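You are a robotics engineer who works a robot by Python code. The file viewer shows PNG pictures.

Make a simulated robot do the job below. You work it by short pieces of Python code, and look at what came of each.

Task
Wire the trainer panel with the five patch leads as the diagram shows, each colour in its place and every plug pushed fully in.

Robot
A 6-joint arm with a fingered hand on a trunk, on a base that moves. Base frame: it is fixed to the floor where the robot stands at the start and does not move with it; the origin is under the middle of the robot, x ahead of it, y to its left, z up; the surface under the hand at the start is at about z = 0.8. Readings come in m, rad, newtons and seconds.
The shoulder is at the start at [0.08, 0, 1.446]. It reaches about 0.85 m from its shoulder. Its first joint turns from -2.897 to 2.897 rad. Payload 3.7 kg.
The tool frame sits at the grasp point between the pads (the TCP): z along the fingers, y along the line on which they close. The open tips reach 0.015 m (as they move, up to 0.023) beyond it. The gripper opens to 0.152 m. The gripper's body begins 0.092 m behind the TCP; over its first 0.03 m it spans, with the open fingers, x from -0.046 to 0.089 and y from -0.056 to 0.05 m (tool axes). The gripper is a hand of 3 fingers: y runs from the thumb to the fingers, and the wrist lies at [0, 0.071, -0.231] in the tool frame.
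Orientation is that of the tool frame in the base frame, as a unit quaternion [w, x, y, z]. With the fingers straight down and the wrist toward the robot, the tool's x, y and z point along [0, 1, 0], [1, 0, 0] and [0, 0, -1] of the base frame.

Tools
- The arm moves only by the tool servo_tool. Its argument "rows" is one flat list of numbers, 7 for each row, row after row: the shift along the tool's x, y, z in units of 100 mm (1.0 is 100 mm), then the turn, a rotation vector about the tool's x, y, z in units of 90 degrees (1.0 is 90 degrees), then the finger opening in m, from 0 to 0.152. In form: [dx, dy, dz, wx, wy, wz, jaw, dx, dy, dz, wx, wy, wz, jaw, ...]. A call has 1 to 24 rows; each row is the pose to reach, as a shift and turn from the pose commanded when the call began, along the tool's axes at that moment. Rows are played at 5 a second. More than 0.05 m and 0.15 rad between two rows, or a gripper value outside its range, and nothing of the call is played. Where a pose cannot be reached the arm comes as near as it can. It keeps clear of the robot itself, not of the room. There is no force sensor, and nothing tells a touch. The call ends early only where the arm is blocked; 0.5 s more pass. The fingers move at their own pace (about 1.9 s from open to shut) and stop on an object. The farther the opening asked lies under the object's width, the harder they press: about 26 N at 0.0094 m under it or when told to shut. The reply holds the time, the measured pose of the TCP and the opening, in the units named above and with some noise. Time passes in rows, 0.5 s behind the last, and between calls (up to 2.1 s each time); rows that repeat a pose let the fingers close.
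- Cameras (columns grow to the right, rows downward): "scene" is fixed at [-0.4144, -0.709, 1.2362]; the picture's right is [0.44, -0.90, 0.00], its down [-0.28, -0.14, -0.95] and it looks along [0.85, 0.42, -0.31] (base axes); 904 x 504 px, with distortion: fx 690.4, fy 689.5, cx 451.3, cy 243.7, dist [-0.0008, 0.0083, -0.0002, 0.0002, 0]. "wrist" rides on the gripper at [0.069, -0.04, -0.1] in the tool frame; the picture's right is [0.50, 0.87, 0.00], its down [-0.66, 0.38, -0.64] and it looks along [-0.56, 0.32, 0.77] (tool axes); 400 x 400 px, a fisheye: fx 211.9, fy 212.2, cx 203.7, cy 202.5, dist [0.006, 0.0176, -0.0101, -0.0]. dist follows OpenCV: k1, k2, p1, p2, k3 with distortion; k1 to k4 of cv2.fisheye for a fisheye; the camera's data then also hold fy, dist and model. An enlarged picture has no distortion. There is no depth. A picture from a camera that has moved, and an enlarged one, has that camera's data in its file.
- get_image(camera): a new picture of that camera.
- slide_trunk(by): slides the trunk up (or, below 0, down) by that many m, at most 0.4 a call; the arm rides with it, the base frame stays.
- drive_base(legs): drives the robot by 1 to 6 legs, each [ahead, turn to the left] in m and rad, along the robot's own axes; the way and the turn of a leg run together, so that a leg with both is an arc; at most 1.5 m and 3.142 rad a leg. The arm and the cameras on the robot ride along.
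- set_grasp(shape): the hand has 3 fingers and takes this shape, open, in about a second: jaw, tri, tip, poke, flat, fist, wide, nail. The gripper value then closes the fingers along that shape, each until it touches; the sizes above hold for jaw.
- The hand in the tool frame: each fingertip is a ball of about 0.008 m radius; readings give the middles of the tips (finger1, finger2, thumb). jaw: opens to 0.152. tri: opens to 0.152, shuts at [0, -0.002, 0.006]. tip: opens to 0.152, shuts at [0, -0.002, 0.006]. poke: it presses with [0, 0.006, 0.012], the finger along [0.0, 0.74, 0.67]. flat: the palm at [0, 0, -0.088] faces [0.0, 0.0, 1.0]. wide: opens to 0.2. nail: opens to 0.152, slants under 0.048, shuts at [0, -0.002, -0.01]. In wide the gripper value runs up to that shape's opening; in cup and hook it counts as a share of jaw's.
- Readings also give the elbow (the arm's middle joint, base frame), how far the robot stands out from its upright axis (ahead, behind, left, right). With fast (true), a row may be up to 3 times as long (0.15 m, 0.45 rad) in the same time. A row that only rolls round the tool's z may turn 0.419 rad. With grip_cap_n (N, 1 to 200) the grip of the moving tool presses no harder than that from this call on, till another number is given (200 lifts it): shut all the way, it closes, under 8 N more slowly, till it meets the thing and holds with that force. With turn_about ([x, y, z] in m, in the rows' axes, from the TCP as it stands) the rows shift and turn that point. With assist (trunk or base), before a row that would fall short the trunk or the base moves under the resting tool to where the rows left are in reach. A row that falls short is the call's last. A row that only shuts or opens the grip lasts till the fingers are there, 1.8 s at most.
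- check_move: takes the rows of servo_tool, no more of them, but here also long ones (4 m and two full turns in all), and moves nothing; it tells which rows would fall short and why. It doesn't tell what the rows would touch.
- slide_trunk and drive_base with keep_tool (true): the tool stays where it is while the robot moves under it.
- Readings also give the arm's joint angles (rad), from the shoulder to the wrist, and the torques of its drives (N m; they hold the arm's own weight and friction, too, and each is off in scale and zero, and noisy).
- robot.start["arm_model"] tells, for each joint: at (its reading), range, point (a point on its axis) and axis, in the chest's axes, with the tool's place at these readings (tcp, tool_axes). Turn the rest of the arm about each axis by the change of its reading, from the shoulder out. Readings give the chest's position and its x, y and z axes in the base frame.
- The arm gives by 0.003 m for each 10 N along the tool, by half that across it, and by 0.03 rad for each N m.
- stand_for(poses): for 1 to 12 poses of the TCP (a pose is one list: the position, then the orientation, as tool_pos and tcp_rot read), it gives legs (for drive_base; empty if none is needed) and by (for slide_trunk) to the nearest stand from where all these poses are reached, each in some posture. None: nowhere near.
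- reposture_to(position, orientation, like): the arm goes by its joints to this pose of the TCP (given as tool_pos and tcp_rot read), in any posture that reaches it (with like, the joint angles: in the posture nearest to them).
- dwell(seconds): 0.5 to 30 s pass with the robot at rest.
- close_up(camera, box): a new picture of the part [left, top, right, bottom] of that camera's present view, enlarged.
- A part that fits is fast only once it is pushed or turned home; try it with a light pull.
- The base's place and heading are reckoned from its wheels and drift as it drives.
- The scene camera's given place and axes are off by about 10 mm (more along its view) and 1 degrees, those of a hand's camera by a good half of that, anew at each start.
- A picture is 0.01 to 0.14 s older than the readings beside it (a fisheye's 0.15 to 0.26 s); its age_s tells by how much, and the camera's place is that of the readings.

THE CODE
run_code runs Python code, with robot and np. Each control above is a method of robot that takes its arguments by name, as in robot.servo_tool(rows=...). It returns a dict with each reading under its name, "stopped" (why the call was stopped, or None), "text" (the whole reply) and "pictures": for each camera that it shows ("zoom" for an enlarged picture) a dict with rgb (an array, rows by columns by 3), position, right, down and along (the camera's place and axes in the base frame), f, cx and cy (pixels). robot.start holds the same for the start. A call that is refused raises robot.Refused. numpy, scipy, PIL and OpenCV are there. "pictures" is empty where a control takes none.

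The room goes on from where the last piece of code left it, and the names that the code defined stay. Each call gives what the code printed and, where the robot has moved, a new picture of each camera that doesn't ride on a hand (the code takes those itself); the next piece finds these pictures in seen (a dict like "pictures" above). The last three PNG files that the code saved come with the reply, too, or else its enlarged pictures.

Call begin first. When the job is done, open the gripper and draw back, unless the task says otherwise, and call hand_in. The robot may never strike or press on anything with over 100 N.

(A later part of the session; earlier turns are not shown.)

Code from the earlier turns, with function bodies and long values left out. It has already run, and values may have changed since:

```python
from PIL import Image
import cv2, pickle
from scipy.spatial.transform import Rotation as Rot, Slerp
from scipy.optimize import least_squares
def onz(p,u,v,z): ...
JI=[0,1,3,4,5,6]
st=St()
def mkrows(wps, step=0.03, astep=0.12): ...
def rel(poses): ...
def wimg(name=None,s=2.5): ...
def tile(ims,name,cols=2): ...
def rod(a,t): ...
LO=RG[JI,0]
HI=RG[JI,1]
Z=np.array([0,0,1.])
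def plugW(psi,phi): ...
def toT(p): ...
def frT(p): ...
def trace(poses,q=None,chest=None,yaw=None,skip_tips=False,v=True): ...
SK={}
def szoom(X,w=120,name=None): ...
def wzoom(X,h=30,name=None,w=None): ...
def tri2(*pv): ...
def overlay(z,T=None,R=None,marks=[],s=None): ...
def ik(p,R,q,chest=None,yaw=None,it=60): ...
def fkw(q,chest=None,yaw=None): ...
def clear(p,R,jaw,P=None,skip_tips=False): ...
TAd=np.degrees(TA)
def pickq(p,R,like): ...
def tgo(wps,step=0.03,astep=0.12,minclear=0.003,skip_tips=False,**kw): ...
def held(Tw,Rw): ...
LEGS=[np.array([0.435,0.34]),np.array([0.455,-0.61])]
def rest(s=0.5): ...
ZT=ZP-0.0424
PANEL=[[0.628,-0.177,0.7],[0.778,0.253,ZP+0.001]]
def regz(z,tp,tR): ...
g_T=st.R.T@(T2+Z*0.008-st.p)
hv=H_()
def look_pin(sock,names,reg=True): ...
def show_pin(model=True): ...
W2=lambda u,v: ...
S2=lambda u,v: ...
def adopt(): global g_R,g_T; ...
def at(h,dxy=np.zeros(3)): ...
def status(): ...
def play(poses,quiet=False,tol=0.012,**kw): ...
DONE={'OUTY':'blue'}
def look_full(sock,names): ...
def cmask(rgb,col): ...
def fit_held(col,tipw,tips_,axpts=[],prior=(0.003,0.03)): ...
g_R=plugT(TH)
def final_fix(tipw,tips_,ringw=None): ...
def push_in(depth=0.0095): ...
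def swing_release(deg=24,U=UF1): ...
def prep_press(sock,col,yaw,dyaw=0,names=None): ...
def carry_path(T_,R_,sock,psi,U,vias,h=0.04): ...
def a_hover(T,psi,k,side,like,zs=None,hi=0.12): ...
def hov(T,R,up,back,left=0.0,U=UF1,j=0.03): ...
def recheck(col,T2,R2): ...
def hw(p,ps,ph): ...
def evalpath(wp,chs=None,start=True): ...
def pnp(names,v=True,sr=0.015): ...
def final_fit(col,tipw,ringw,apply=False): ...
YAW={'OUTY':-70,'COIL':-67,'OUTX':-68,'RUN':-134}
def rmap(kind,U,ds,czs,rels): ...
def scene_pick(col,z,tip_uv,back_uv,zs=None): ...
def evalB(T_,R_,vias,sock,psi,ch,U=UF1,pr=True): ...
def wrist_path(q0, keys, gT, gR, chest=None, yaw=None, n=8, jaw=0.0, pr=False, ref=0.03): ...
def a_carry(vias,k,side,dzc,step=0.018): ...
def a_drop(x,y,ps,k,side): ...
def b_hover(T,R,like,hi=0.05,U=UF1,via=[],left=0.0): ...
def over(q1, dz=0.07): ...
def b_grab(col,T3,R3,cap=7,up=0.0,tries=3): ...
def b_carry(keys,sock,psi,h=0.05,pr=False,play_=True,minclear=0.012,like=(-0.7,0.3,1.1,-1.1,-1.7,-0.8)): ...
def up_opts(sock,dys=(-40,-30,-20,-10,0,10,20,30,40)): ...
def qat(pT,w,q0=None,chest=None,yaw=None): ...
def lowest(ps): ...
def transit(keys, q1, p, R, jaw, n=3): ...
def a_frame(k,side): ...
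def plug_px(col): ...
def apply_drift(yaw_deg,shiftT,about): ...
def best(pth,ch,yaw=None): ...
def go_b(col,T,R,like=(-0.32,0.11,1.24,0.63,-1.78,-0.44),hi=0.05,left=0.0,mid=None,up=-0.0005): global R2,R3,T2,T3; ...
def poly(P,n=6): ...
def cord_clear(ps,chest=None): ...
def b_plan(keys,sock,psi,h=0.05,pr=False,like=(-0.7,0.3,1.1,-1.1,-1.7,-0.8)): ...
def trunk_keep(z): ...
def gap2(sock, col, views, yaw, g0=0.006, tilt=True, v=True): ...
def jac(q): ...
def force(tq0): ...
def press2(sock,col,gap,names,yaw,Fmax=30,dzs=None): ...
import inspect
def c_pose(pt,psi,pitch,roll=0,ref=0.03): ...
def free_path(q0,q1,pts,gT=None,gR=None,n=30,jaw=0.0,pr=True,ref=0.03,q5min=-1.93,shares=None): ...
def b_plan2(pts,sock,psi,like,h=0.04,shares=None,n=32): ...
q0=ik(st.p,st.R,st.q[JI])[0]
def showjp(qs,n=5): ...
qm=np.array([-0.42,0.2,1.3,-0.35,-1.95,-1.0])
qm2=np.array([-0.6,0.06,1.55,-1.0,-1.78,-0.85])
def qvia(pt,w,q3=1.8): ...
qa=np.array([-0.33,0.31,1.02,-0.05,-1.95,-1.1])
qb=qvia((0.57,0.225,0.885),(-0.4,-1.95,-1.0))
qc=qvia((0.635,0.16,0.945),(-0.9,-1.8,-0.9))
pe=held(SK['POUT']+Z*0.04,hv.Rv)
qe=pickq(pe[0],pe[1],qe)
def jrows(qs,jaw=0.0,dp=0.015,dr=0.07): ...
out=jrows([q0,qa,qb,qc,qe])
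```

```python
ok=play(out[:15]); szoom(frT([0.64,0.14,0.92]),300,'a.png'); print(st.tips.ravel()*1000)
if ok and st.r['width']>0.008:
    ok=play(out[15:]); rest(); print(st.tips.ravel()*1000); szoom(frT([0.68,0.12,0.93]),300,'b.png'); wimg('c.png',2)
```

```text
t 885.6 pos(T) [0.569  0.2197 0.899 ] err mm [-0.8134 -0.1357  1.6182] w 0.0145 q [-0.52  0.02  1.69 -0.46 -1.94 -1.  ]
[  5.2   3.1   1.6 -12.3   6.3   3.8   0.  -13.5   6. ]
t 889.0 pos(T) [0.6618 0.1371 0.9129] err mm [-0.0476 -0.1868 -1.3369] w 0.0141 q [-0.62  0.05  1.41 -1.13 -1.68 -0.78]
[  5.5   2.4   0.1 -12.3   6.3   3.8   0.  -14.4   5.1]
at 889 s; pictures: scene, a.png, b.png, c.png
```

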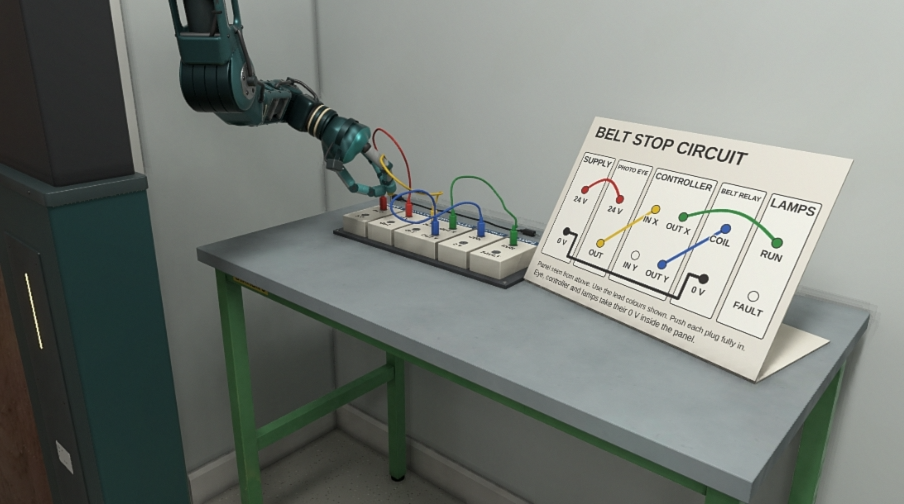

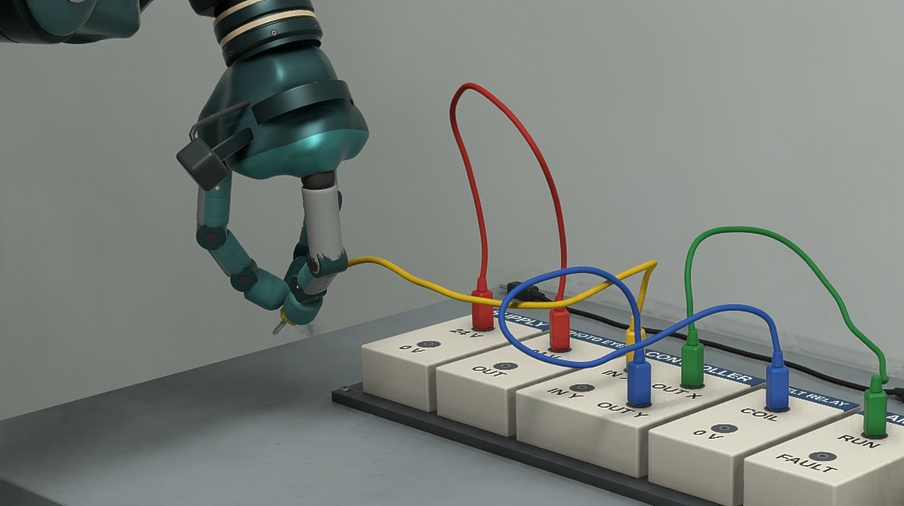

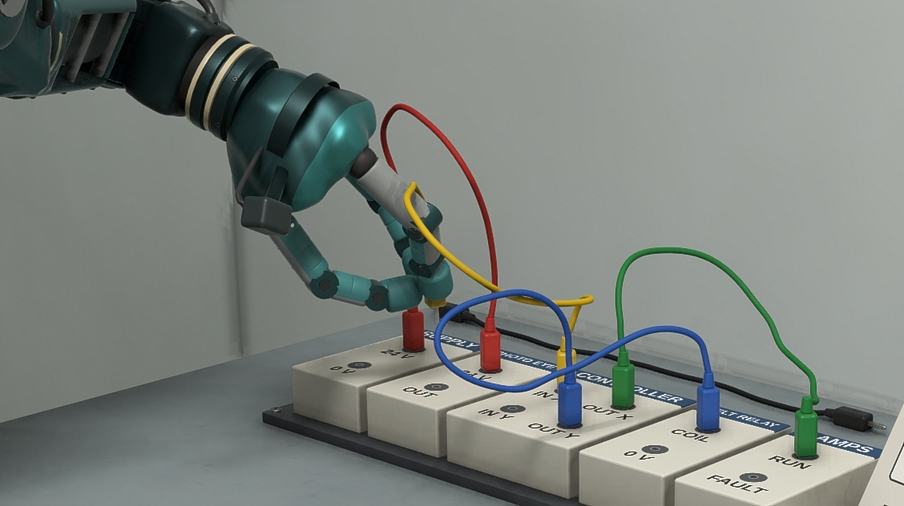

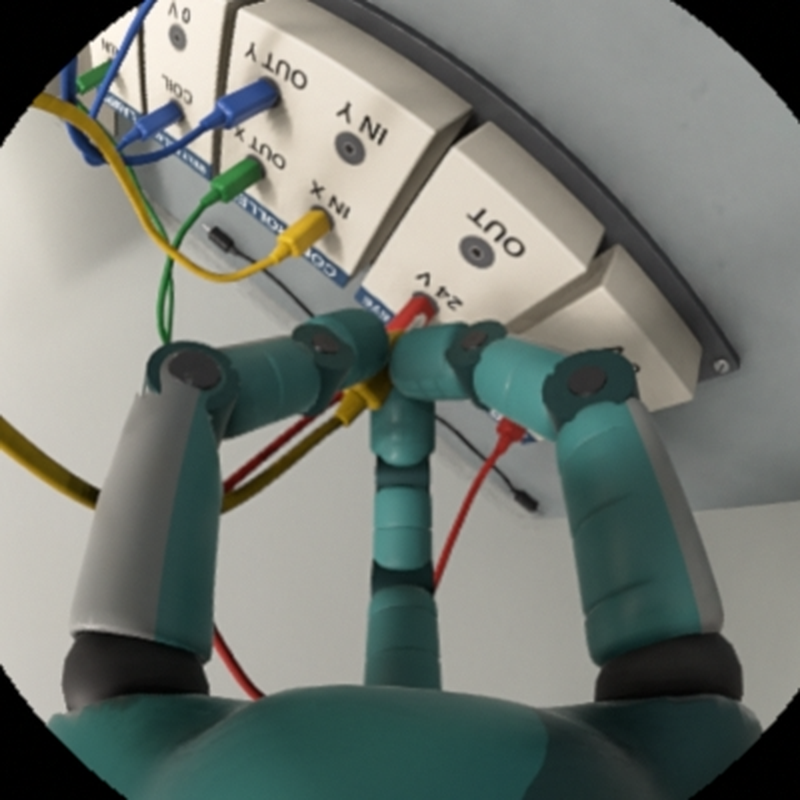

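```python
NM=['S0','POUT','INY','B0','FAULT']
if tgo([held(SK['POUT']+Z*0.015,hv.Rv)],step=0.008):
    look_full('POUT',NM); show_pin(True); tile([overlay(hv.extra[0],hv.T,hv.R,s=1),overlay(hv.extra[1],hv.T,hv.R,s=1)[:400,252:652]],'c.png'); status()
```

```text
trace: err 0.0002 marg 0.33 dq 0.04 clear (0.0287, 'panel', 0) qend [-0.62  0.08  1.27 -1.12 -1.65 -0.67]
t 890.7 pos(T) [0.6618 0.1371 0.89  ] err mm [-0.0476 -0.1868  0.7631] w 0.0142 q [-0.62  0.07  1.29 -1.12 -1.64 -0.69]
pnp ['POUT', 'INY', 'B0'] rot(T) deg [-0.0895  0.0025  0.0911] cam shift [-0.6972 -0.3812 -1.2783] rms mrad 0.03 tcp true-cmd (T) [-0.6817 -1.0165 -0.0416]
   meas-cmd [-0.0476 -0.1868  0.9631] tips [  5.5   2.4   0.1 -12.3   6.3   3.8   0.  -14.4   5.1] tq [0.18, 7.08, 0.08, 3.22, -1.29, -0.13, 0.01]
at 891 s; pictures: scene, a.png, b.png, c.png
```

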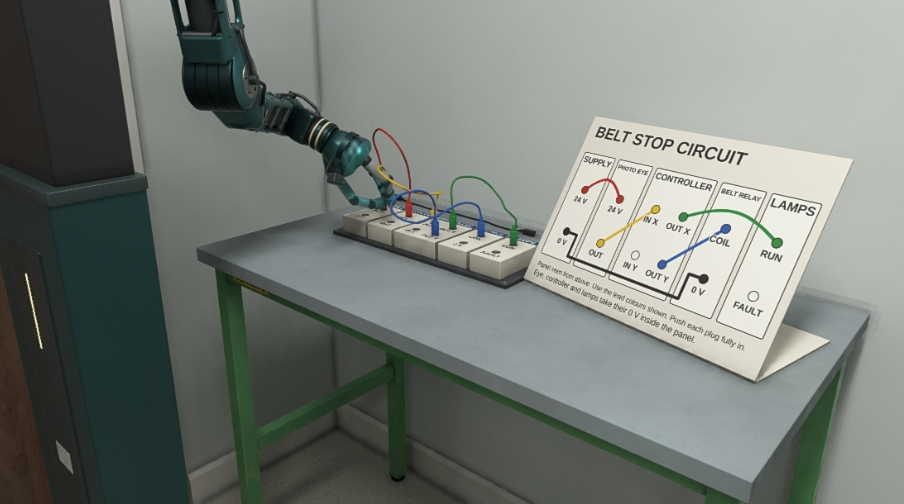

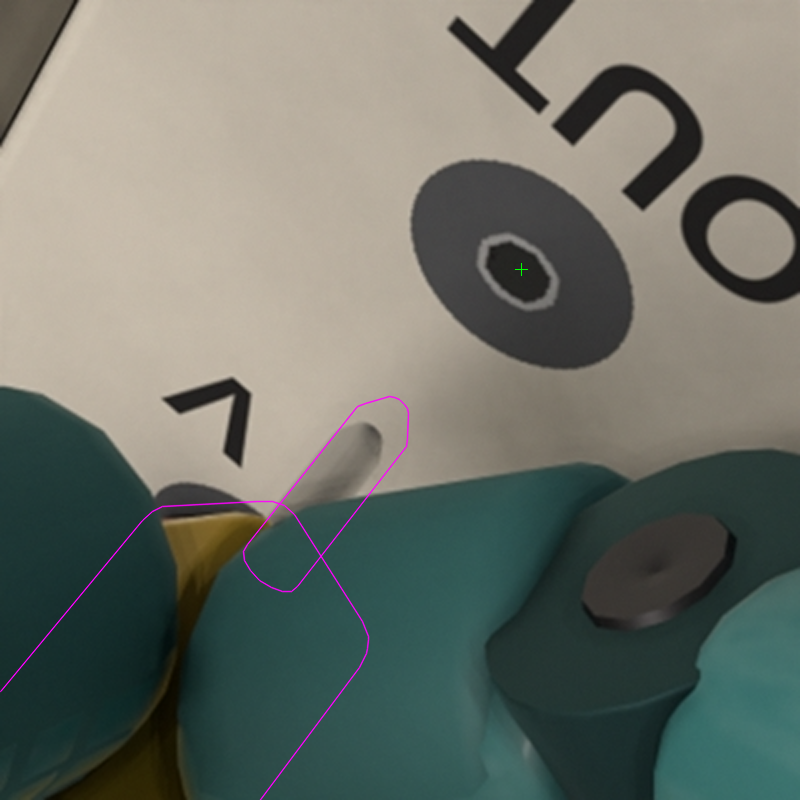

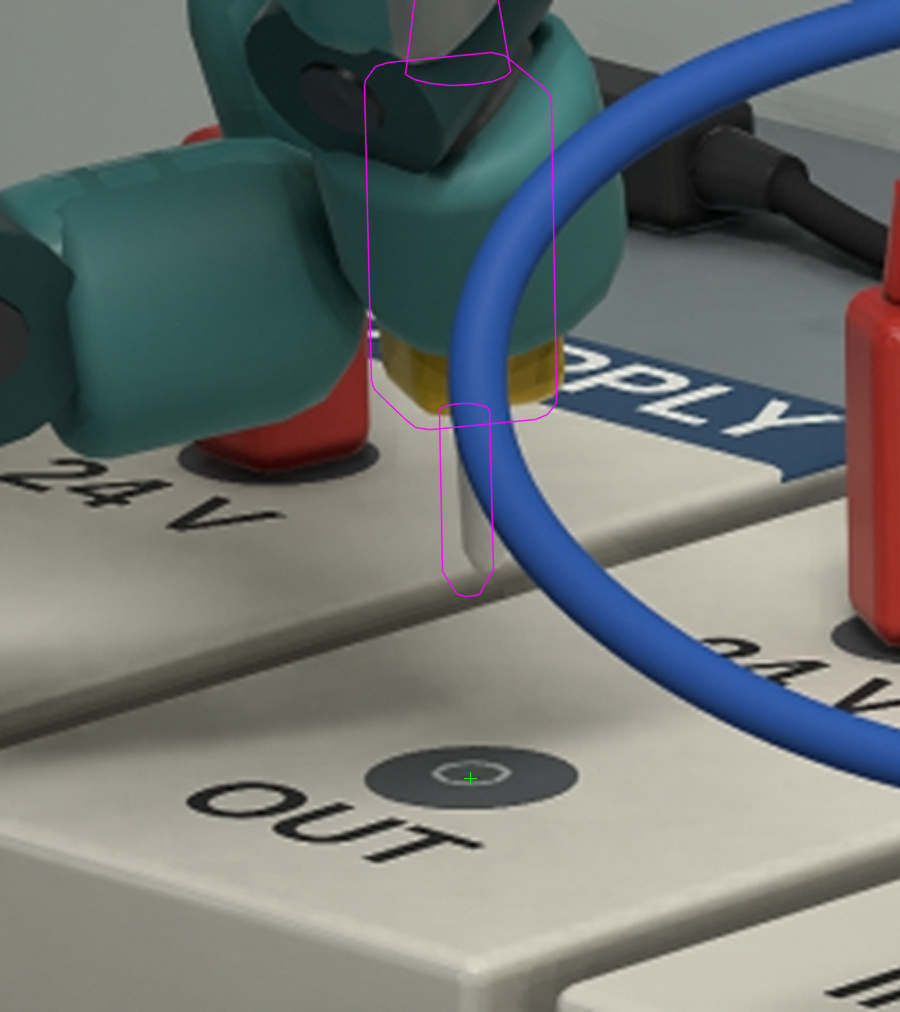

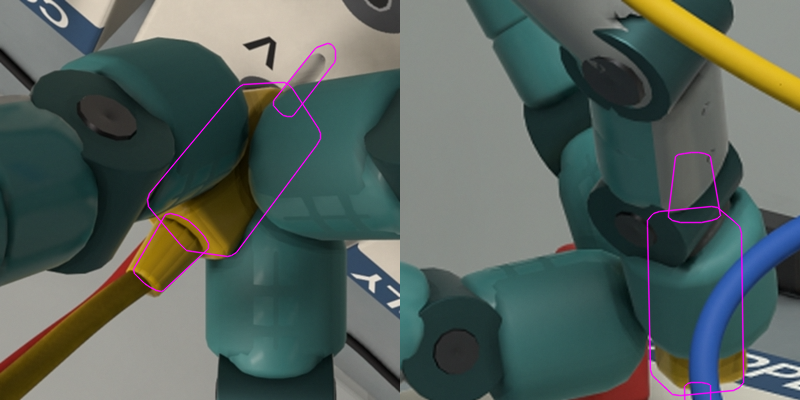

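```python
if fit_held('yellow',(369,430),(487,573)):
    adopt(); play(mkrows([at(0.006),at(0.002)],0.002,0.02)); look_pin('POUT',NM); show_pin()
```

```text
tip-socket (T) mm [ 1.1041 -1.1645 16.1242] miss [0.02 0.02]
fit n [43, 75, 103, 25] rms mm 0.17 tip(T) [0.6739 0.1301 0.8583] psi_t 3.7 a(T) [ 0.0419  0.0027 -0.9991]
fit tip-socket (T) [ 0.8994 -1.2037 16.3885] axis(T) [ 0.0419  0.0027 -0.9991] turn in hand deg [ 2.2844  2.1477 -1.2995]
anchor shift(T) mm [-0.6817 -1.0165 -0.0416] deg [0.0638 0.0922 0.6674]
t 893.0 pos(T) [0.663  0.1397 0.8737] err mm [ 2.0298  1.692  -1.5993] w 0.0142 q [-0.62  0.11  1.2  -1.1  -1.63 -0.67]
pnp ['INY', 'B0'] rot(T) deg [-0.0201  0.0105  0.0136] cam shift [-0.3554 -0.1134 -0.4196] rms mrad 0.03 tcp true-cmd (T) [ 0.28    0.9889 -0.4589]
at 894 s; pictures: scene, c.png, a.png, b.png
```

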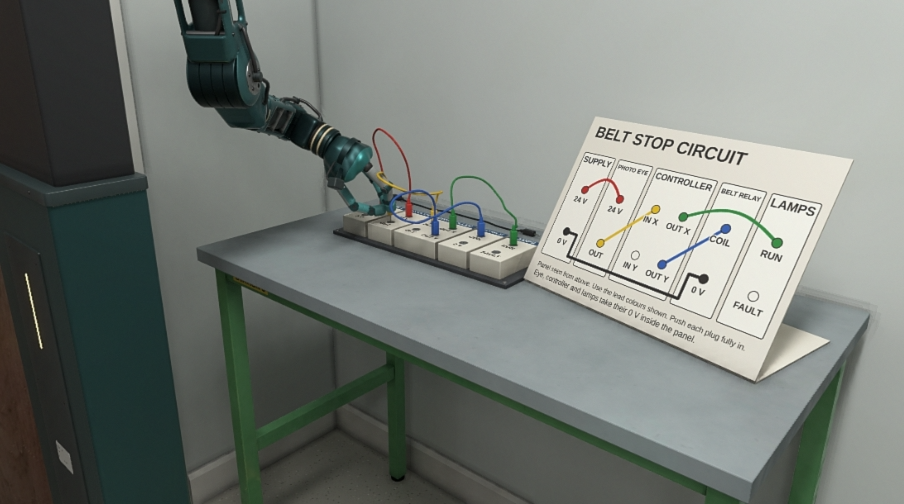

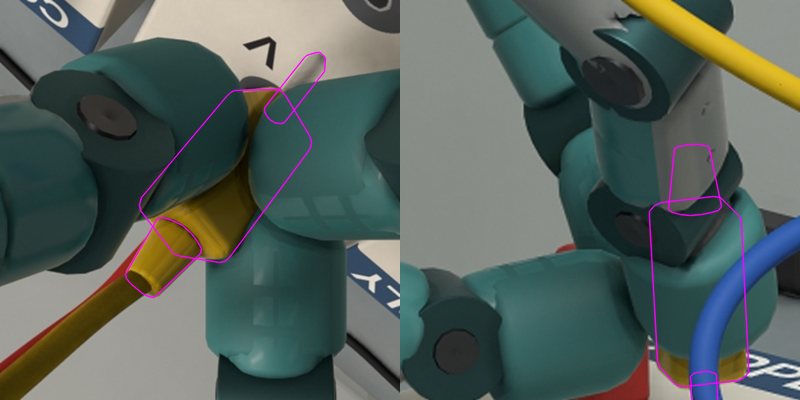

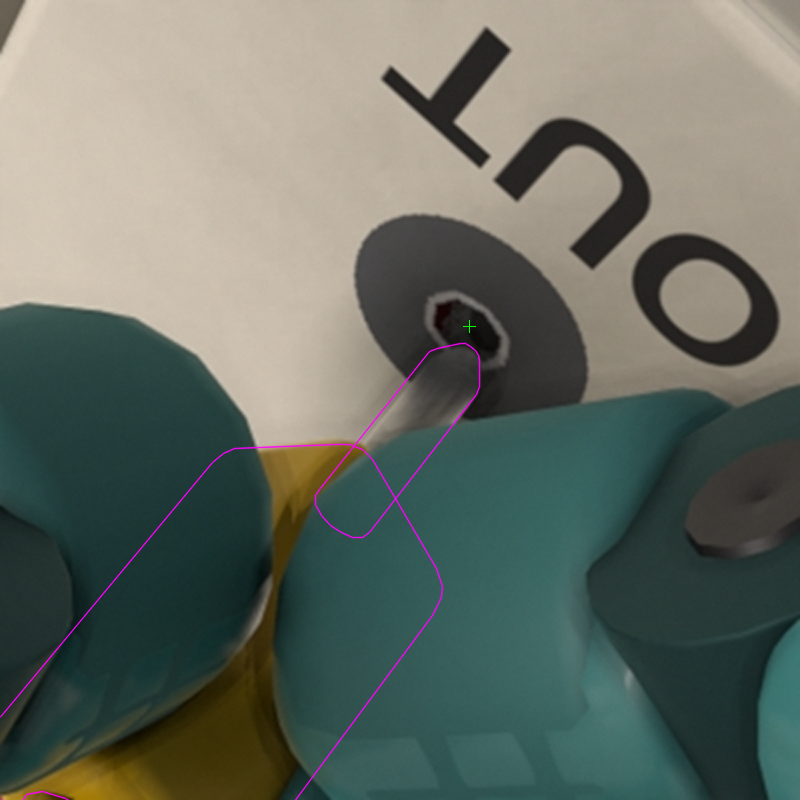

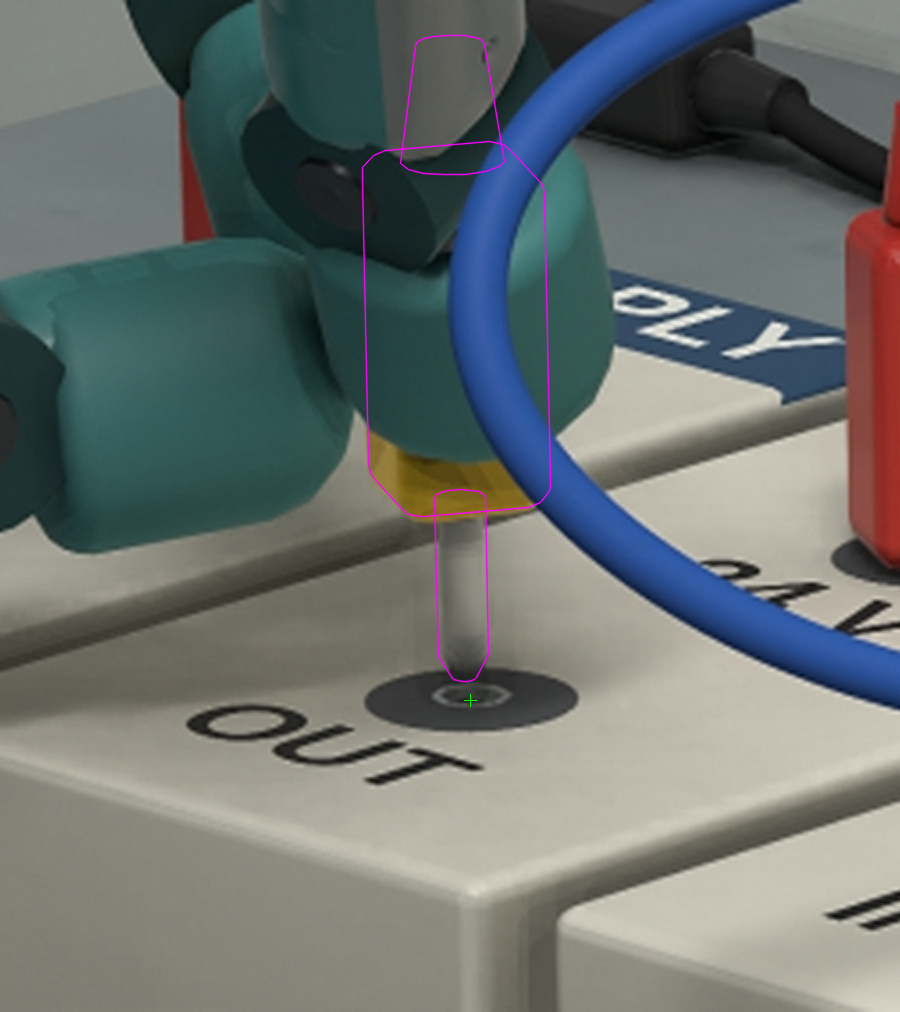

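```python
final_fix((464,353),(465,679),(467,330)); push_in(); res=up_opts('POUT')
```

```text
tip-socket (T) mm [0.2393 0.7369 1.4897] miss [0.04 0.04] cmd error [ 0.2393  0.7369 -0.5103]
   meas-cmd [2.3284 1.8941 2.2007] tips [  5.5   2.4   0.1 -12.3   6.3   3.8   0.  -14.4   5.1] tq [0.05, 7.18, -0.07, 2.8, -0.46, -0.02, -0.12]
-40 (0.0352, 'panel', 2) [(0.02, array([-0.23,  0.49,  0.85, -0.45, -1.88, -0.72]))]
-30 (0.0352, 'panel', 2) [(0.07, array([-0.25,  0.45,  0.92, -0.53, -1.84, -0.88]))]
-20 (0.0352, 'panel', 2) [(0.14, array([-0.27,  0.41,  0.99, -0.59, -1.78, -1.03]))]
-10 (0.0352, 'panel', 2) [(0.21, array([-0.28,  0.37,  1.06, -0.64, -1.71, -1.18]))]
0 (0.0352, 'panel', 2) [(0.3, array([-0.29,  0.32,  1.13, -0.68, -1.63, -1.32]))]
10 (0.0352, 'panel', 2) [(0.37, array([-0.3 ,  0.28,  1.2 , -0.7 , -1.54, -1.47]))]
20 (0.0352, 'panel', 2) [(0.37, array([-0.3 ,  0.24,  1.26, -0.7 , -1.44, -1.61]))]
30 (0.0352, 'panel', 2) [(0.37, array([-0.29,  0.2 ,  1.32, -0.68, -1.34, -1.77]))]
40 (0.0352, 'panel', 2) [(0.37, array([-0.28,  0.16,  1.37, -0.65, -1.23, -1.93]))]
at 897 s; pictures: scene, a.png
```

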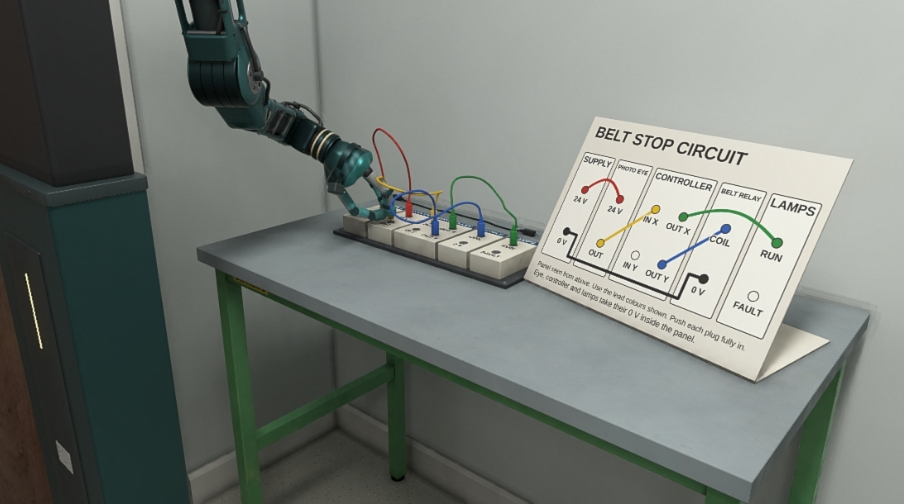

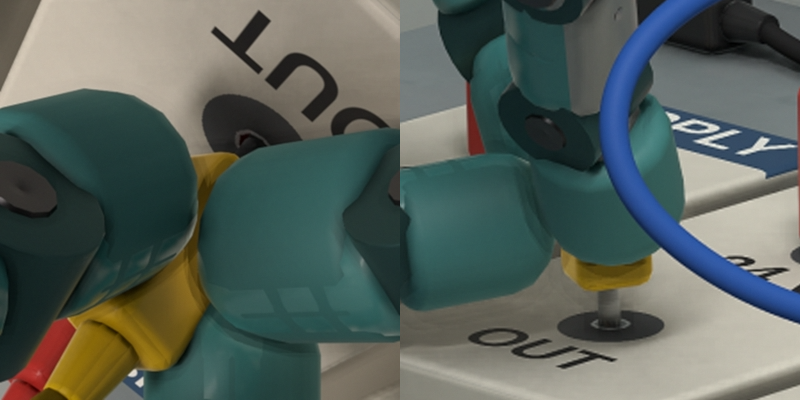

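```python
if swing_release(24):
    szoom(SK['POUT']+Z*0.05,200,'c.png')
    gap,nm=prep_press('POUT','yellow',152,-20)
```

```text
trace: err 0.0000 marg 0.37 dq 0.07 clear (0.0045, 'panel', 0) qend [-0.41  0.21  1.26 -0.82 -1.64 -1.14]
t 899.4 pos(T) [0.6639 0.1385 0.8696] err mm [1.72   0.9286 0.1554] w 0.0145 q [-0.41  0.22  1.25 -0.82 -1.64 -1.13]
trace: err 0.0002 marg 0.15 dq 0.03 clear (0.0101, 'panel', 0) qend [-0.27  0.39  1.11 -0.61 -1.86 -1.08]
t 904.8 pos(T) [0.673  0.1325 0.8901] err mm [0.272  1.113  0.7046] w 0.0294 q [-0.27  0.39  1.11 -0.6  -1.86 -1.08]
pnp ['INY'] rot(T) deg [-0.004   0.0081 -0.0048] cam shift [-0.3778 -0.2451 -0.0985] rms mrad 0.01 tcp true-cmd (T) [-0.1283  0.3865  0.5955]
anchor shift(T) mm [-0.1283  0.3865  0.5955] deg [-0.0917 -0.063  -0.1034]
   gap mm 7.09 off [0.4669 0.1863] axis [-0.0012  0.0464 -0.9989]
at 905 s; pictures: scene, c.png, a.png, b.png
```

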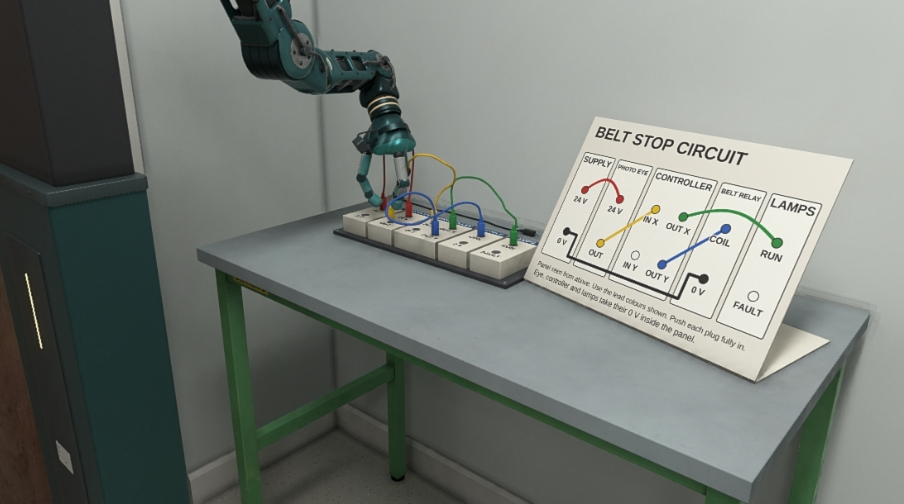

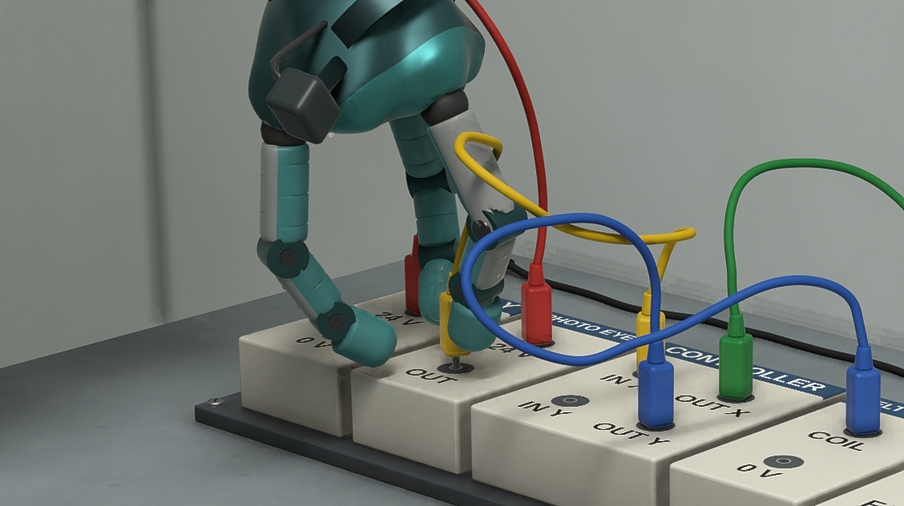

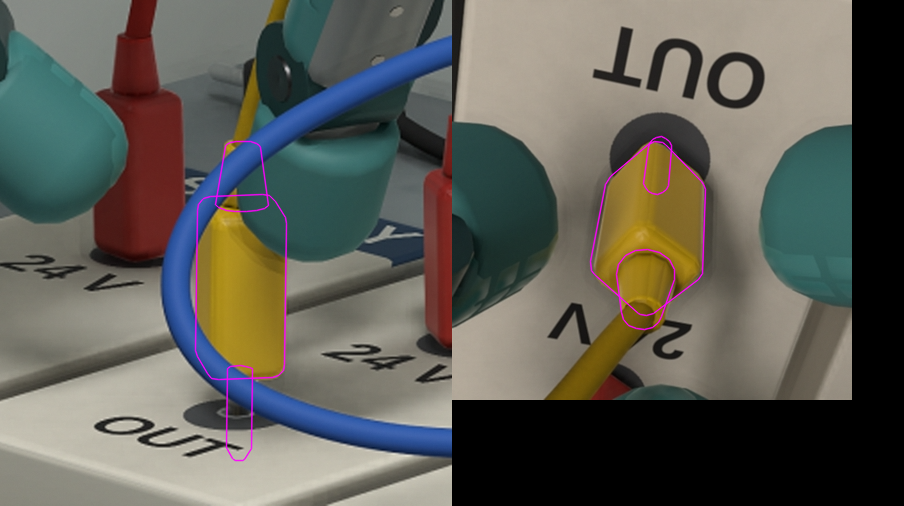

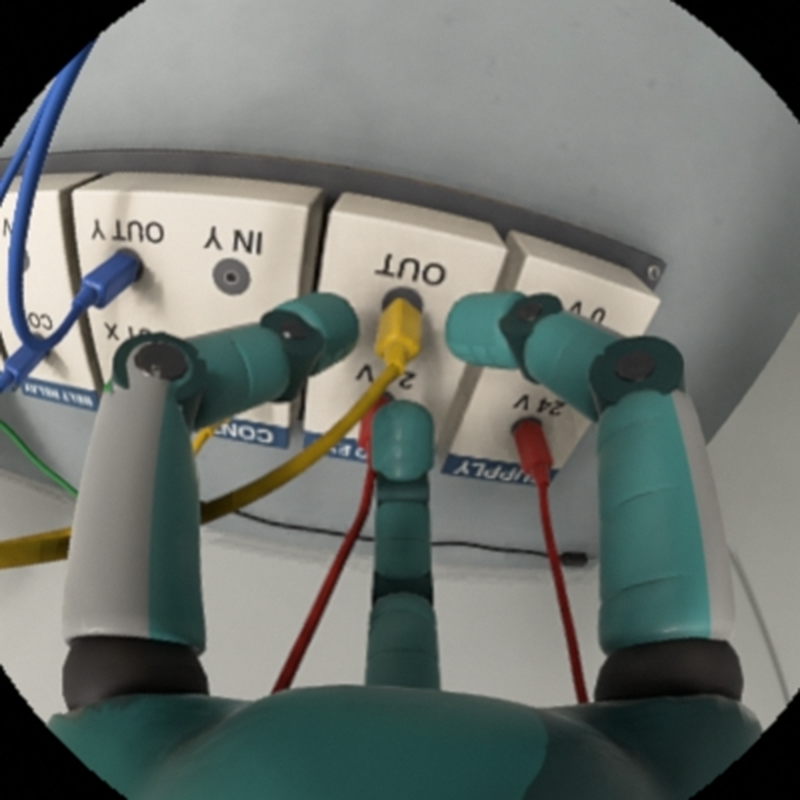

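```python
g=press2('POUT','yellow',gap,nm,145,Fmax=30); print(g)
```

```text
pnp ['INY'] rot(T) deg [-0.0145 -0.0031 -0.0059] cam shift [ 0.0405 -0.6719  0.2531] rms mrad 0.01 tcp true-cmd (T) [ 0.6817 -0.5493  0.0876]
anchor shift(T) mm [ 0.6817 -0.5493  0.0876] deg [ 0.0108 -0.0523 -0.0429]
tips [ 8.2  4.9  5.4 -9.4  4.8  6.7 -0.7 -6.8  5.7]
  cmd 3.0 down -0.8 side [ 2.3 -0.4] F [0.8 1.8 5.6]
  cmd 7.0 down -0.6 side [1.8 0.6] F [ 1.   3.1 12.9]
  cmd 11.0 down 1.0 side [0.9 1.6] F [ 3.5 -0.  14.7]
  cmd 15.0 down 6.0 side [1.2 0.1] F [ 2.8  2.8 15.7]
  cmd 19.0 down 6.1 side [1.3 0.2] F [ 2.8  1.3 19.3]
  cmd 23.0 down 6.4 side [1.5 0.4] F [ 2.7 -0.9 27.1]
  cmd 27.0 down 7.2 side [ 1.6 -0.6] F [ 2.2  2.  34.5]
pnp ['INY'] rot(T) deg [-0.0038  0.016  -0.0075] cam shift [-0.7165 -0.2864 -0.2458] rms mrad 0.01 tcp true-cmd (T) [-0.0101  0.3734 -0.0223]
POUT yellow gap 0.88 yaw 141 top leans (T) deg [ 0.3 -0.6] n [112, 141] rms 0.17
0.0008755851612933123
at 918 s; pictures: scene, a.png
```

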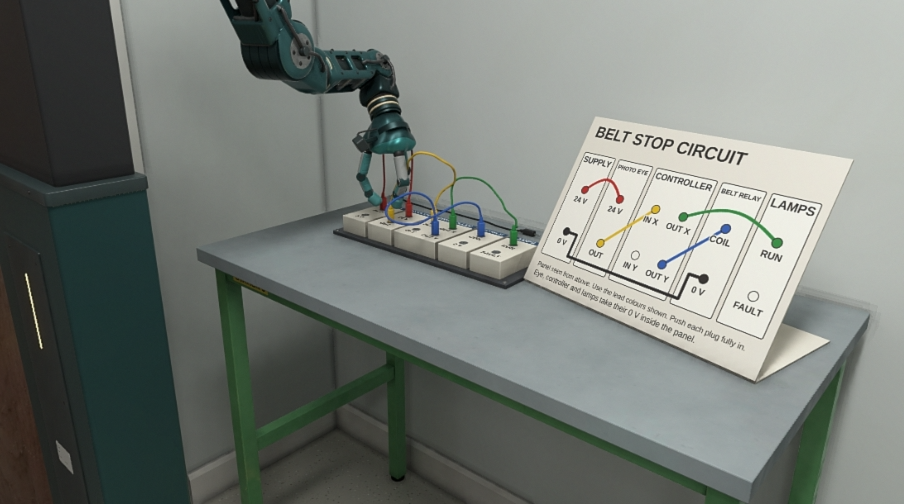

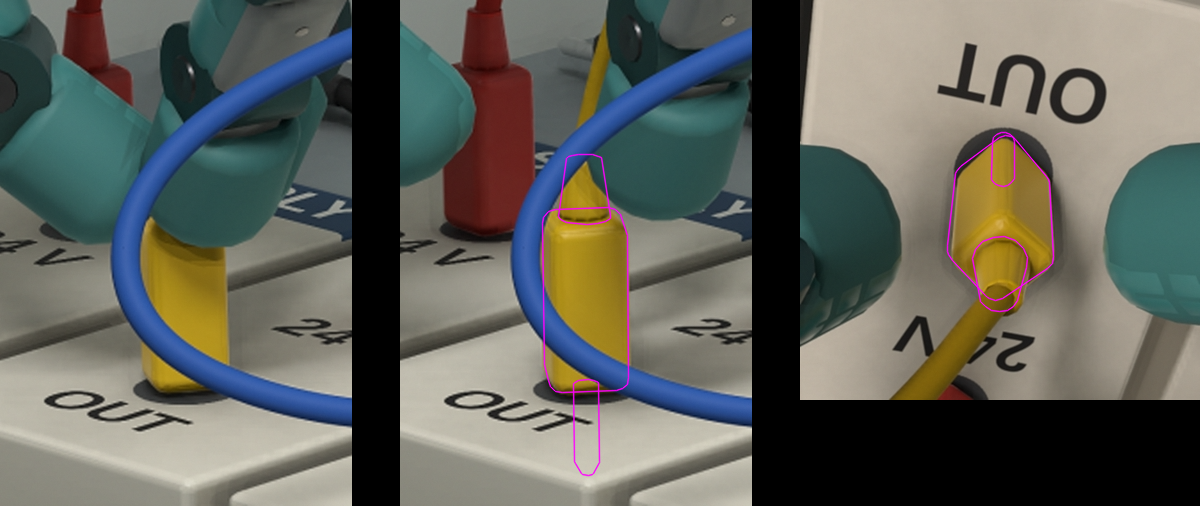

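```python
DONE['POUT']='yellow'; YAW['POUT']=141
R1=rod(frT([0.5,0.866,0]),np.radians(-12))@st.R; print(toT(R1[:,2]))
ok=tgo([(st.p+Z*0.012,st.R,0.05),(st.p+Z*0.025+frT([-0.025,0.015,0]),st.R,0.05),(st.p+Z*0.06+frT([-0.06,0.04,0]),rod(Z,np.radians(15))@R1,0.05)],step=0.01)
rest(); szoom(frT([0.72,0.1,0.92]),300,'a.png'); wimg('b.png',2)
```

```text
[ 0.1815 -0.1052 -0.9777]
trace: err 0.0023 marg 0.00 dq 0.08 clear (0.0413, 'panel', 0) qend [-0.53  0.09  1.75 -0.8  -1.99 -1.22]
t 921.2 pos(T) [0.6119 0.1731 0.9522] err mm [-0.6008  1.9741 -0.0811] w 0.0496 q [-0.54  0.09  1.74 -0.8  -2.   -1.21]
at 922 s; pictures: scene, a.png, b.png
```

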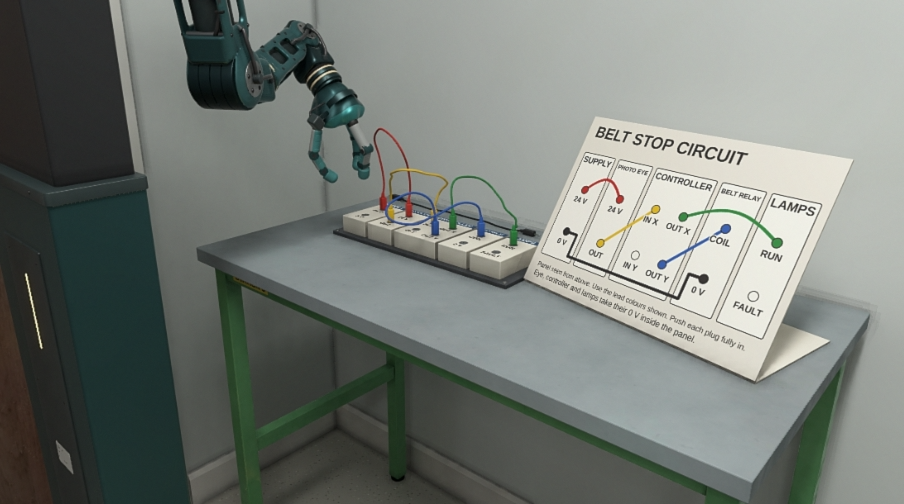

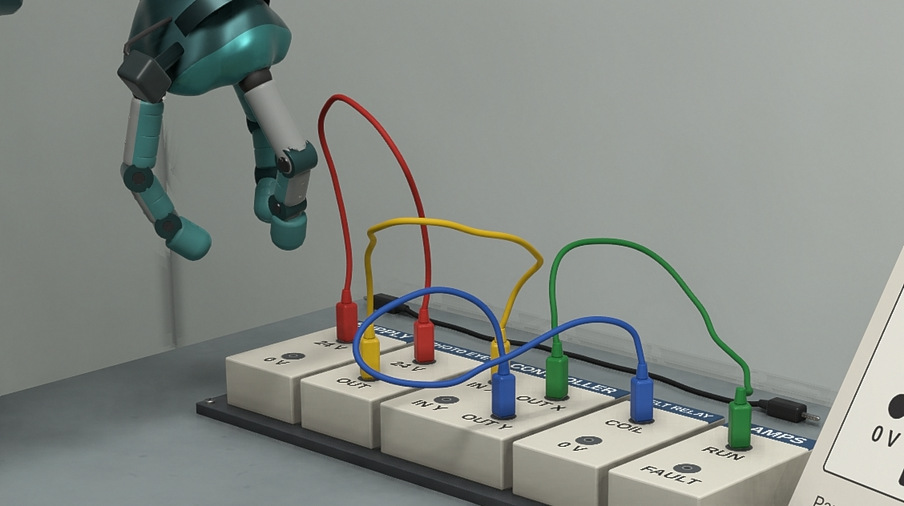

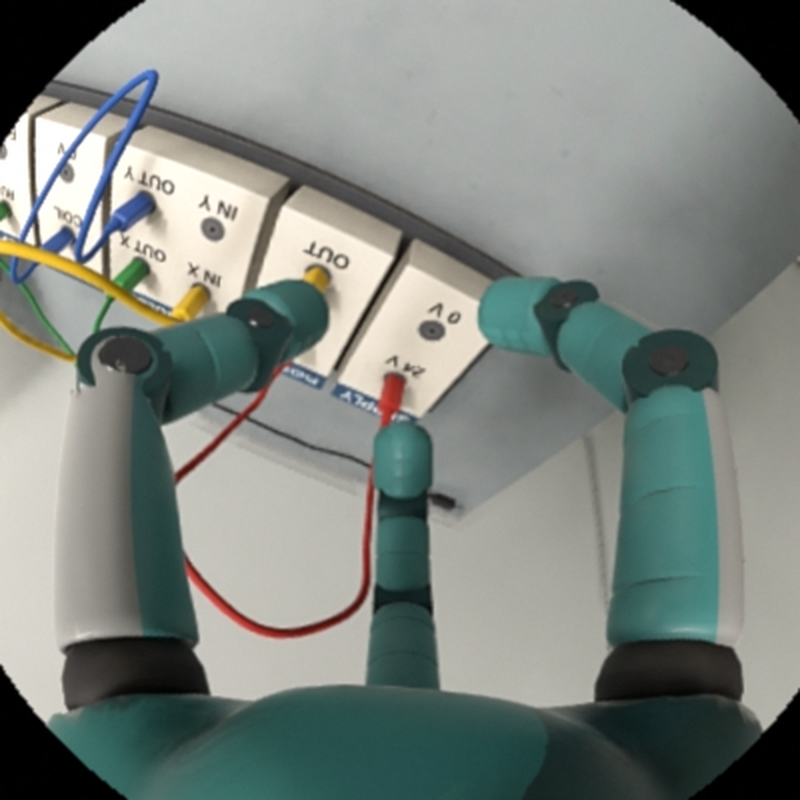

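```python
z1=szoom(frT([0.90,0.35,0.81]),70,'a.png'); z2=szoom(frT([0.89,-0.05,0.81]),70,'b.png')
zw=regz(wzoom(frT([0.90,0.34,0.805]),25),st.p,st.R); Image.fromarray(overlay(zw,s=2)).save('c.png')
hsv=cv2.cvtColor(z2['rgb'],cv2.COLOR_RGB2HSV); print(hsv[230:280:10,380:520:20,2]); print(hsv[230:280:10,380:520:20,1])
```

```text
[[ 50  62  62  61 114 121 119]
 [ 40  47  49  62  62  60 125]
 [ 37  39  43  48  51  59  48]
 [ 36  37  37  39  41  48  39]
 [ 36  36  36  37  37  39  28]]
[[10  8  8  8 16 17 19]
 [ 6  5  5  8  8  4 14]
 [ 7  0  6  5  0  9  5]
 [ 0  0 14  7  0  5  7]
 [14  0  0  7  7  7  9]]
at 922 s; pictures: a.png, b.png, c.png
```

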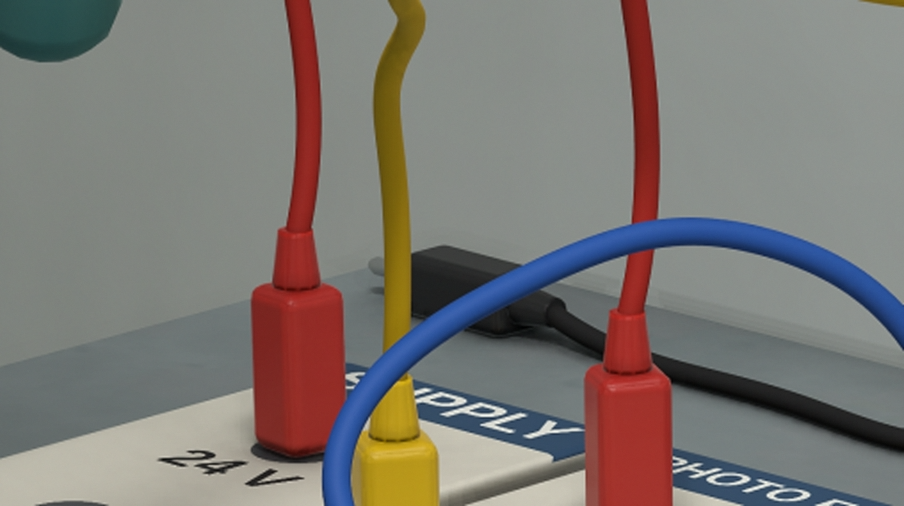

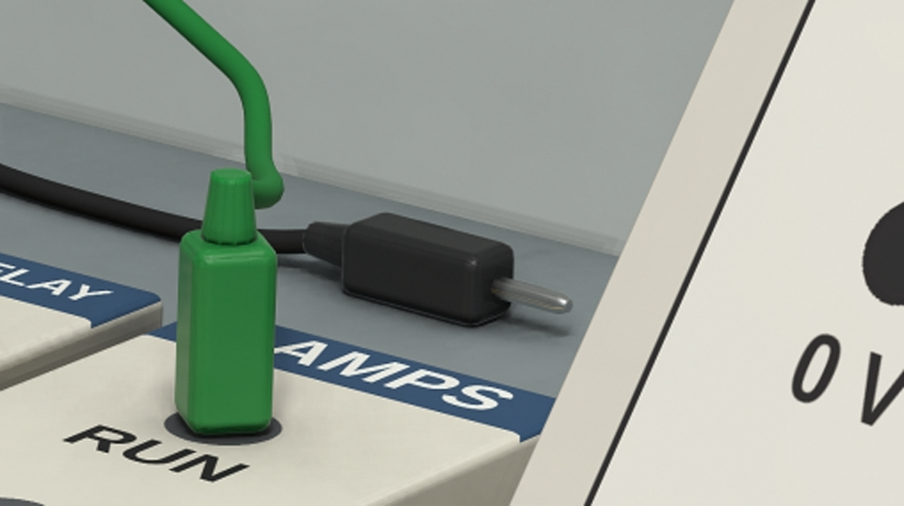

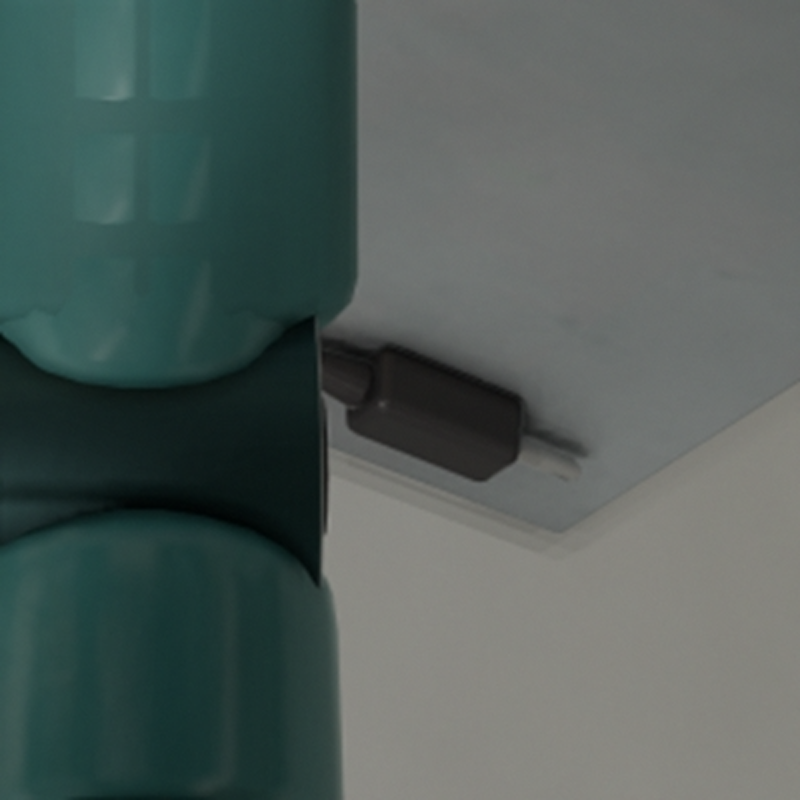

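```python
import re
src=inspect.getsource(cmask).replace("(V<52)&(S<70)","(V<BLK[0])&(S<75)"); BLK=[70]; exec(src)
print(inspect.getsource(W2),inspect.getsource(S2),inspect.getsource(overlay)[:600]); print(zw['rgb'].shape)
X,m=tri2((z1,371,265),(zw,578/2,470/2)); print('k1 tip',toT(X),m)
print('k1 back',toT(onz(z1,558,310,ZT+0.006)),'tip on z',toT(onz(z1,371,265,ZT+0.006)), 'wrist',toT(onz(zw,289,235,ZT+0.006)),toT(onz(zw,180,193,ZT+0.006)))
print('corner',toT(onz(zw,563/2,533/2,ZT)),'edge',toT(onz(zw,330/2,452/2,ZT)),'left edge',toT(onz(zw,400,382/2,ZT)))
print('back edge scene',toT(onz(z1,700,345,ZT)),toT(onz(z2,300,180,ZT)),toT(onz(z2,600,257,ZT)))
Tk2,Rk2=scene_pick('black',z2,(571,303),(305,237))
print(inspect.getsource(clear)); print(PANEL,LEGS)
```

```text
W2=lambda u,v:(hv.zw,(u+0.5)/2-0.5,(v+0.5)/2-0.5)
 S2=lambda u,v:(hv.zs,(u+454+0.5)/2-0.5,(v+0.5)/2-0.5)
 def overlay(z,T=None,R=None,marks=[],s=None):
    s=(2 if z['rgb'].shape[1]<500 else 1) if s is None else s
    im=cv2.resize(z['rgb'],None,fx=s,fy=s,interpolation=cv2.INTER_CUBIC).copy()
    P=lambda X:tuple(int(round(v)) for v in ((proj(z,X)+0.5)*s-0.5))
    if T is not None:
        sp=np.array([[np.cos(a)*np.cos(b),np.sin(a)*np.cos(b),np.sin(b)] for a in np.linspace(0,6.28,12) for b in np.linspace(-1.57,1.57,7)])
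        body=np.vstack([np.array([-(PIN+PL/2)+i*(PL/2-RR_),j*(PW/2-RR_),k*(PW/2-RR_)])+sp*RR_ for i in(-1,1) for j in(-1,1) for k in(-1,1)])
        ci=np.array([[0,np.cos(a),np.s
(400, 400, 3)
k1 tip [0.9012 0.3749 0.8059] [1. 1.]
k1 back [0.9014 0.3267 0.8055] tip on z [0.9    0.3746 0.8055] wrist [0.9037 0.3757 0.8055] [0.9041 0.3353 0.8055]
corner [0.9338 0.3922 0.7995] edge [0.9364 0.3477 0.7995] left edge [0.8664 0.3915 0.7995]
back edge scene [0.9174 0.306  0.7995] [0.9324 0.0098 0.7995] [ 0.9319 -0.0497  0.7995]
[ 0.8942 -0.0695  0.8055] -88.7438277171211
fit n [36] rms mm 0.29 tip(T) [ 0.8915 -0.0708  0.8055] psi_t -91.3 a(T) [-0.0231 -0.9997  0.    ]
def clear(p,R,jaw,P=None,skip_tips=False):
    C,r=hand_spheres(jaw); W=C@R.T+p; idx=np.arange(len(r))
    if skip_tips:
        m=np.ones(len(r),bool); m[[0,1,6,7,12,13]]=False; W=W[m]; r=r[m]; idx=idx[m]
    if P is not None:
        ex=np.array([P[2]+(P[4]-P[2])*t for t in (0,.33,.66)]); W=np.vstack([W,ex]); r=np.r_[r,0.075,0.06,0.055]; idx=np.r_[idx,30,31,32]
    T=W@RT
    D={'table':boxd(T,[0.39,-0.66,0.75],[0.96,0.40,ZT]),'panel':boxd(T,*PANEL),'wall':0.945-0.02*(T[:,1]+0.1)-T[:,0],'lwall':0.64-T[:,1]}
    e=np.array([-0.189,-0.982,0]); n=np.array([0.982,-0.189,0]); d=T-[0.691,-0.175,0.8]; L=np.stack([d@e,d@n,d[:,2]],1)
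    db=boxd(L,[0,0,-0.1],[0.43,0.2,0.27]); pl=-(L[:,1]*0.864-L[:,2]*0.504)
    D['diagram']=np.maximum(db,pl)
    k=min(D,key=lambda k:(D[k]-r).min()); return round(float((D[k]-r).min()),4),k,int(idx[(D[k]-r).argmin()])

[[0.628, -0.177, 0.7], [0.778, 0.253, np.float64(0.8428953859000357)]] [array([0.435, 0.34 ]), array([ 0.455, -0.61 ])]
at 922 s; pictures: b.png
```

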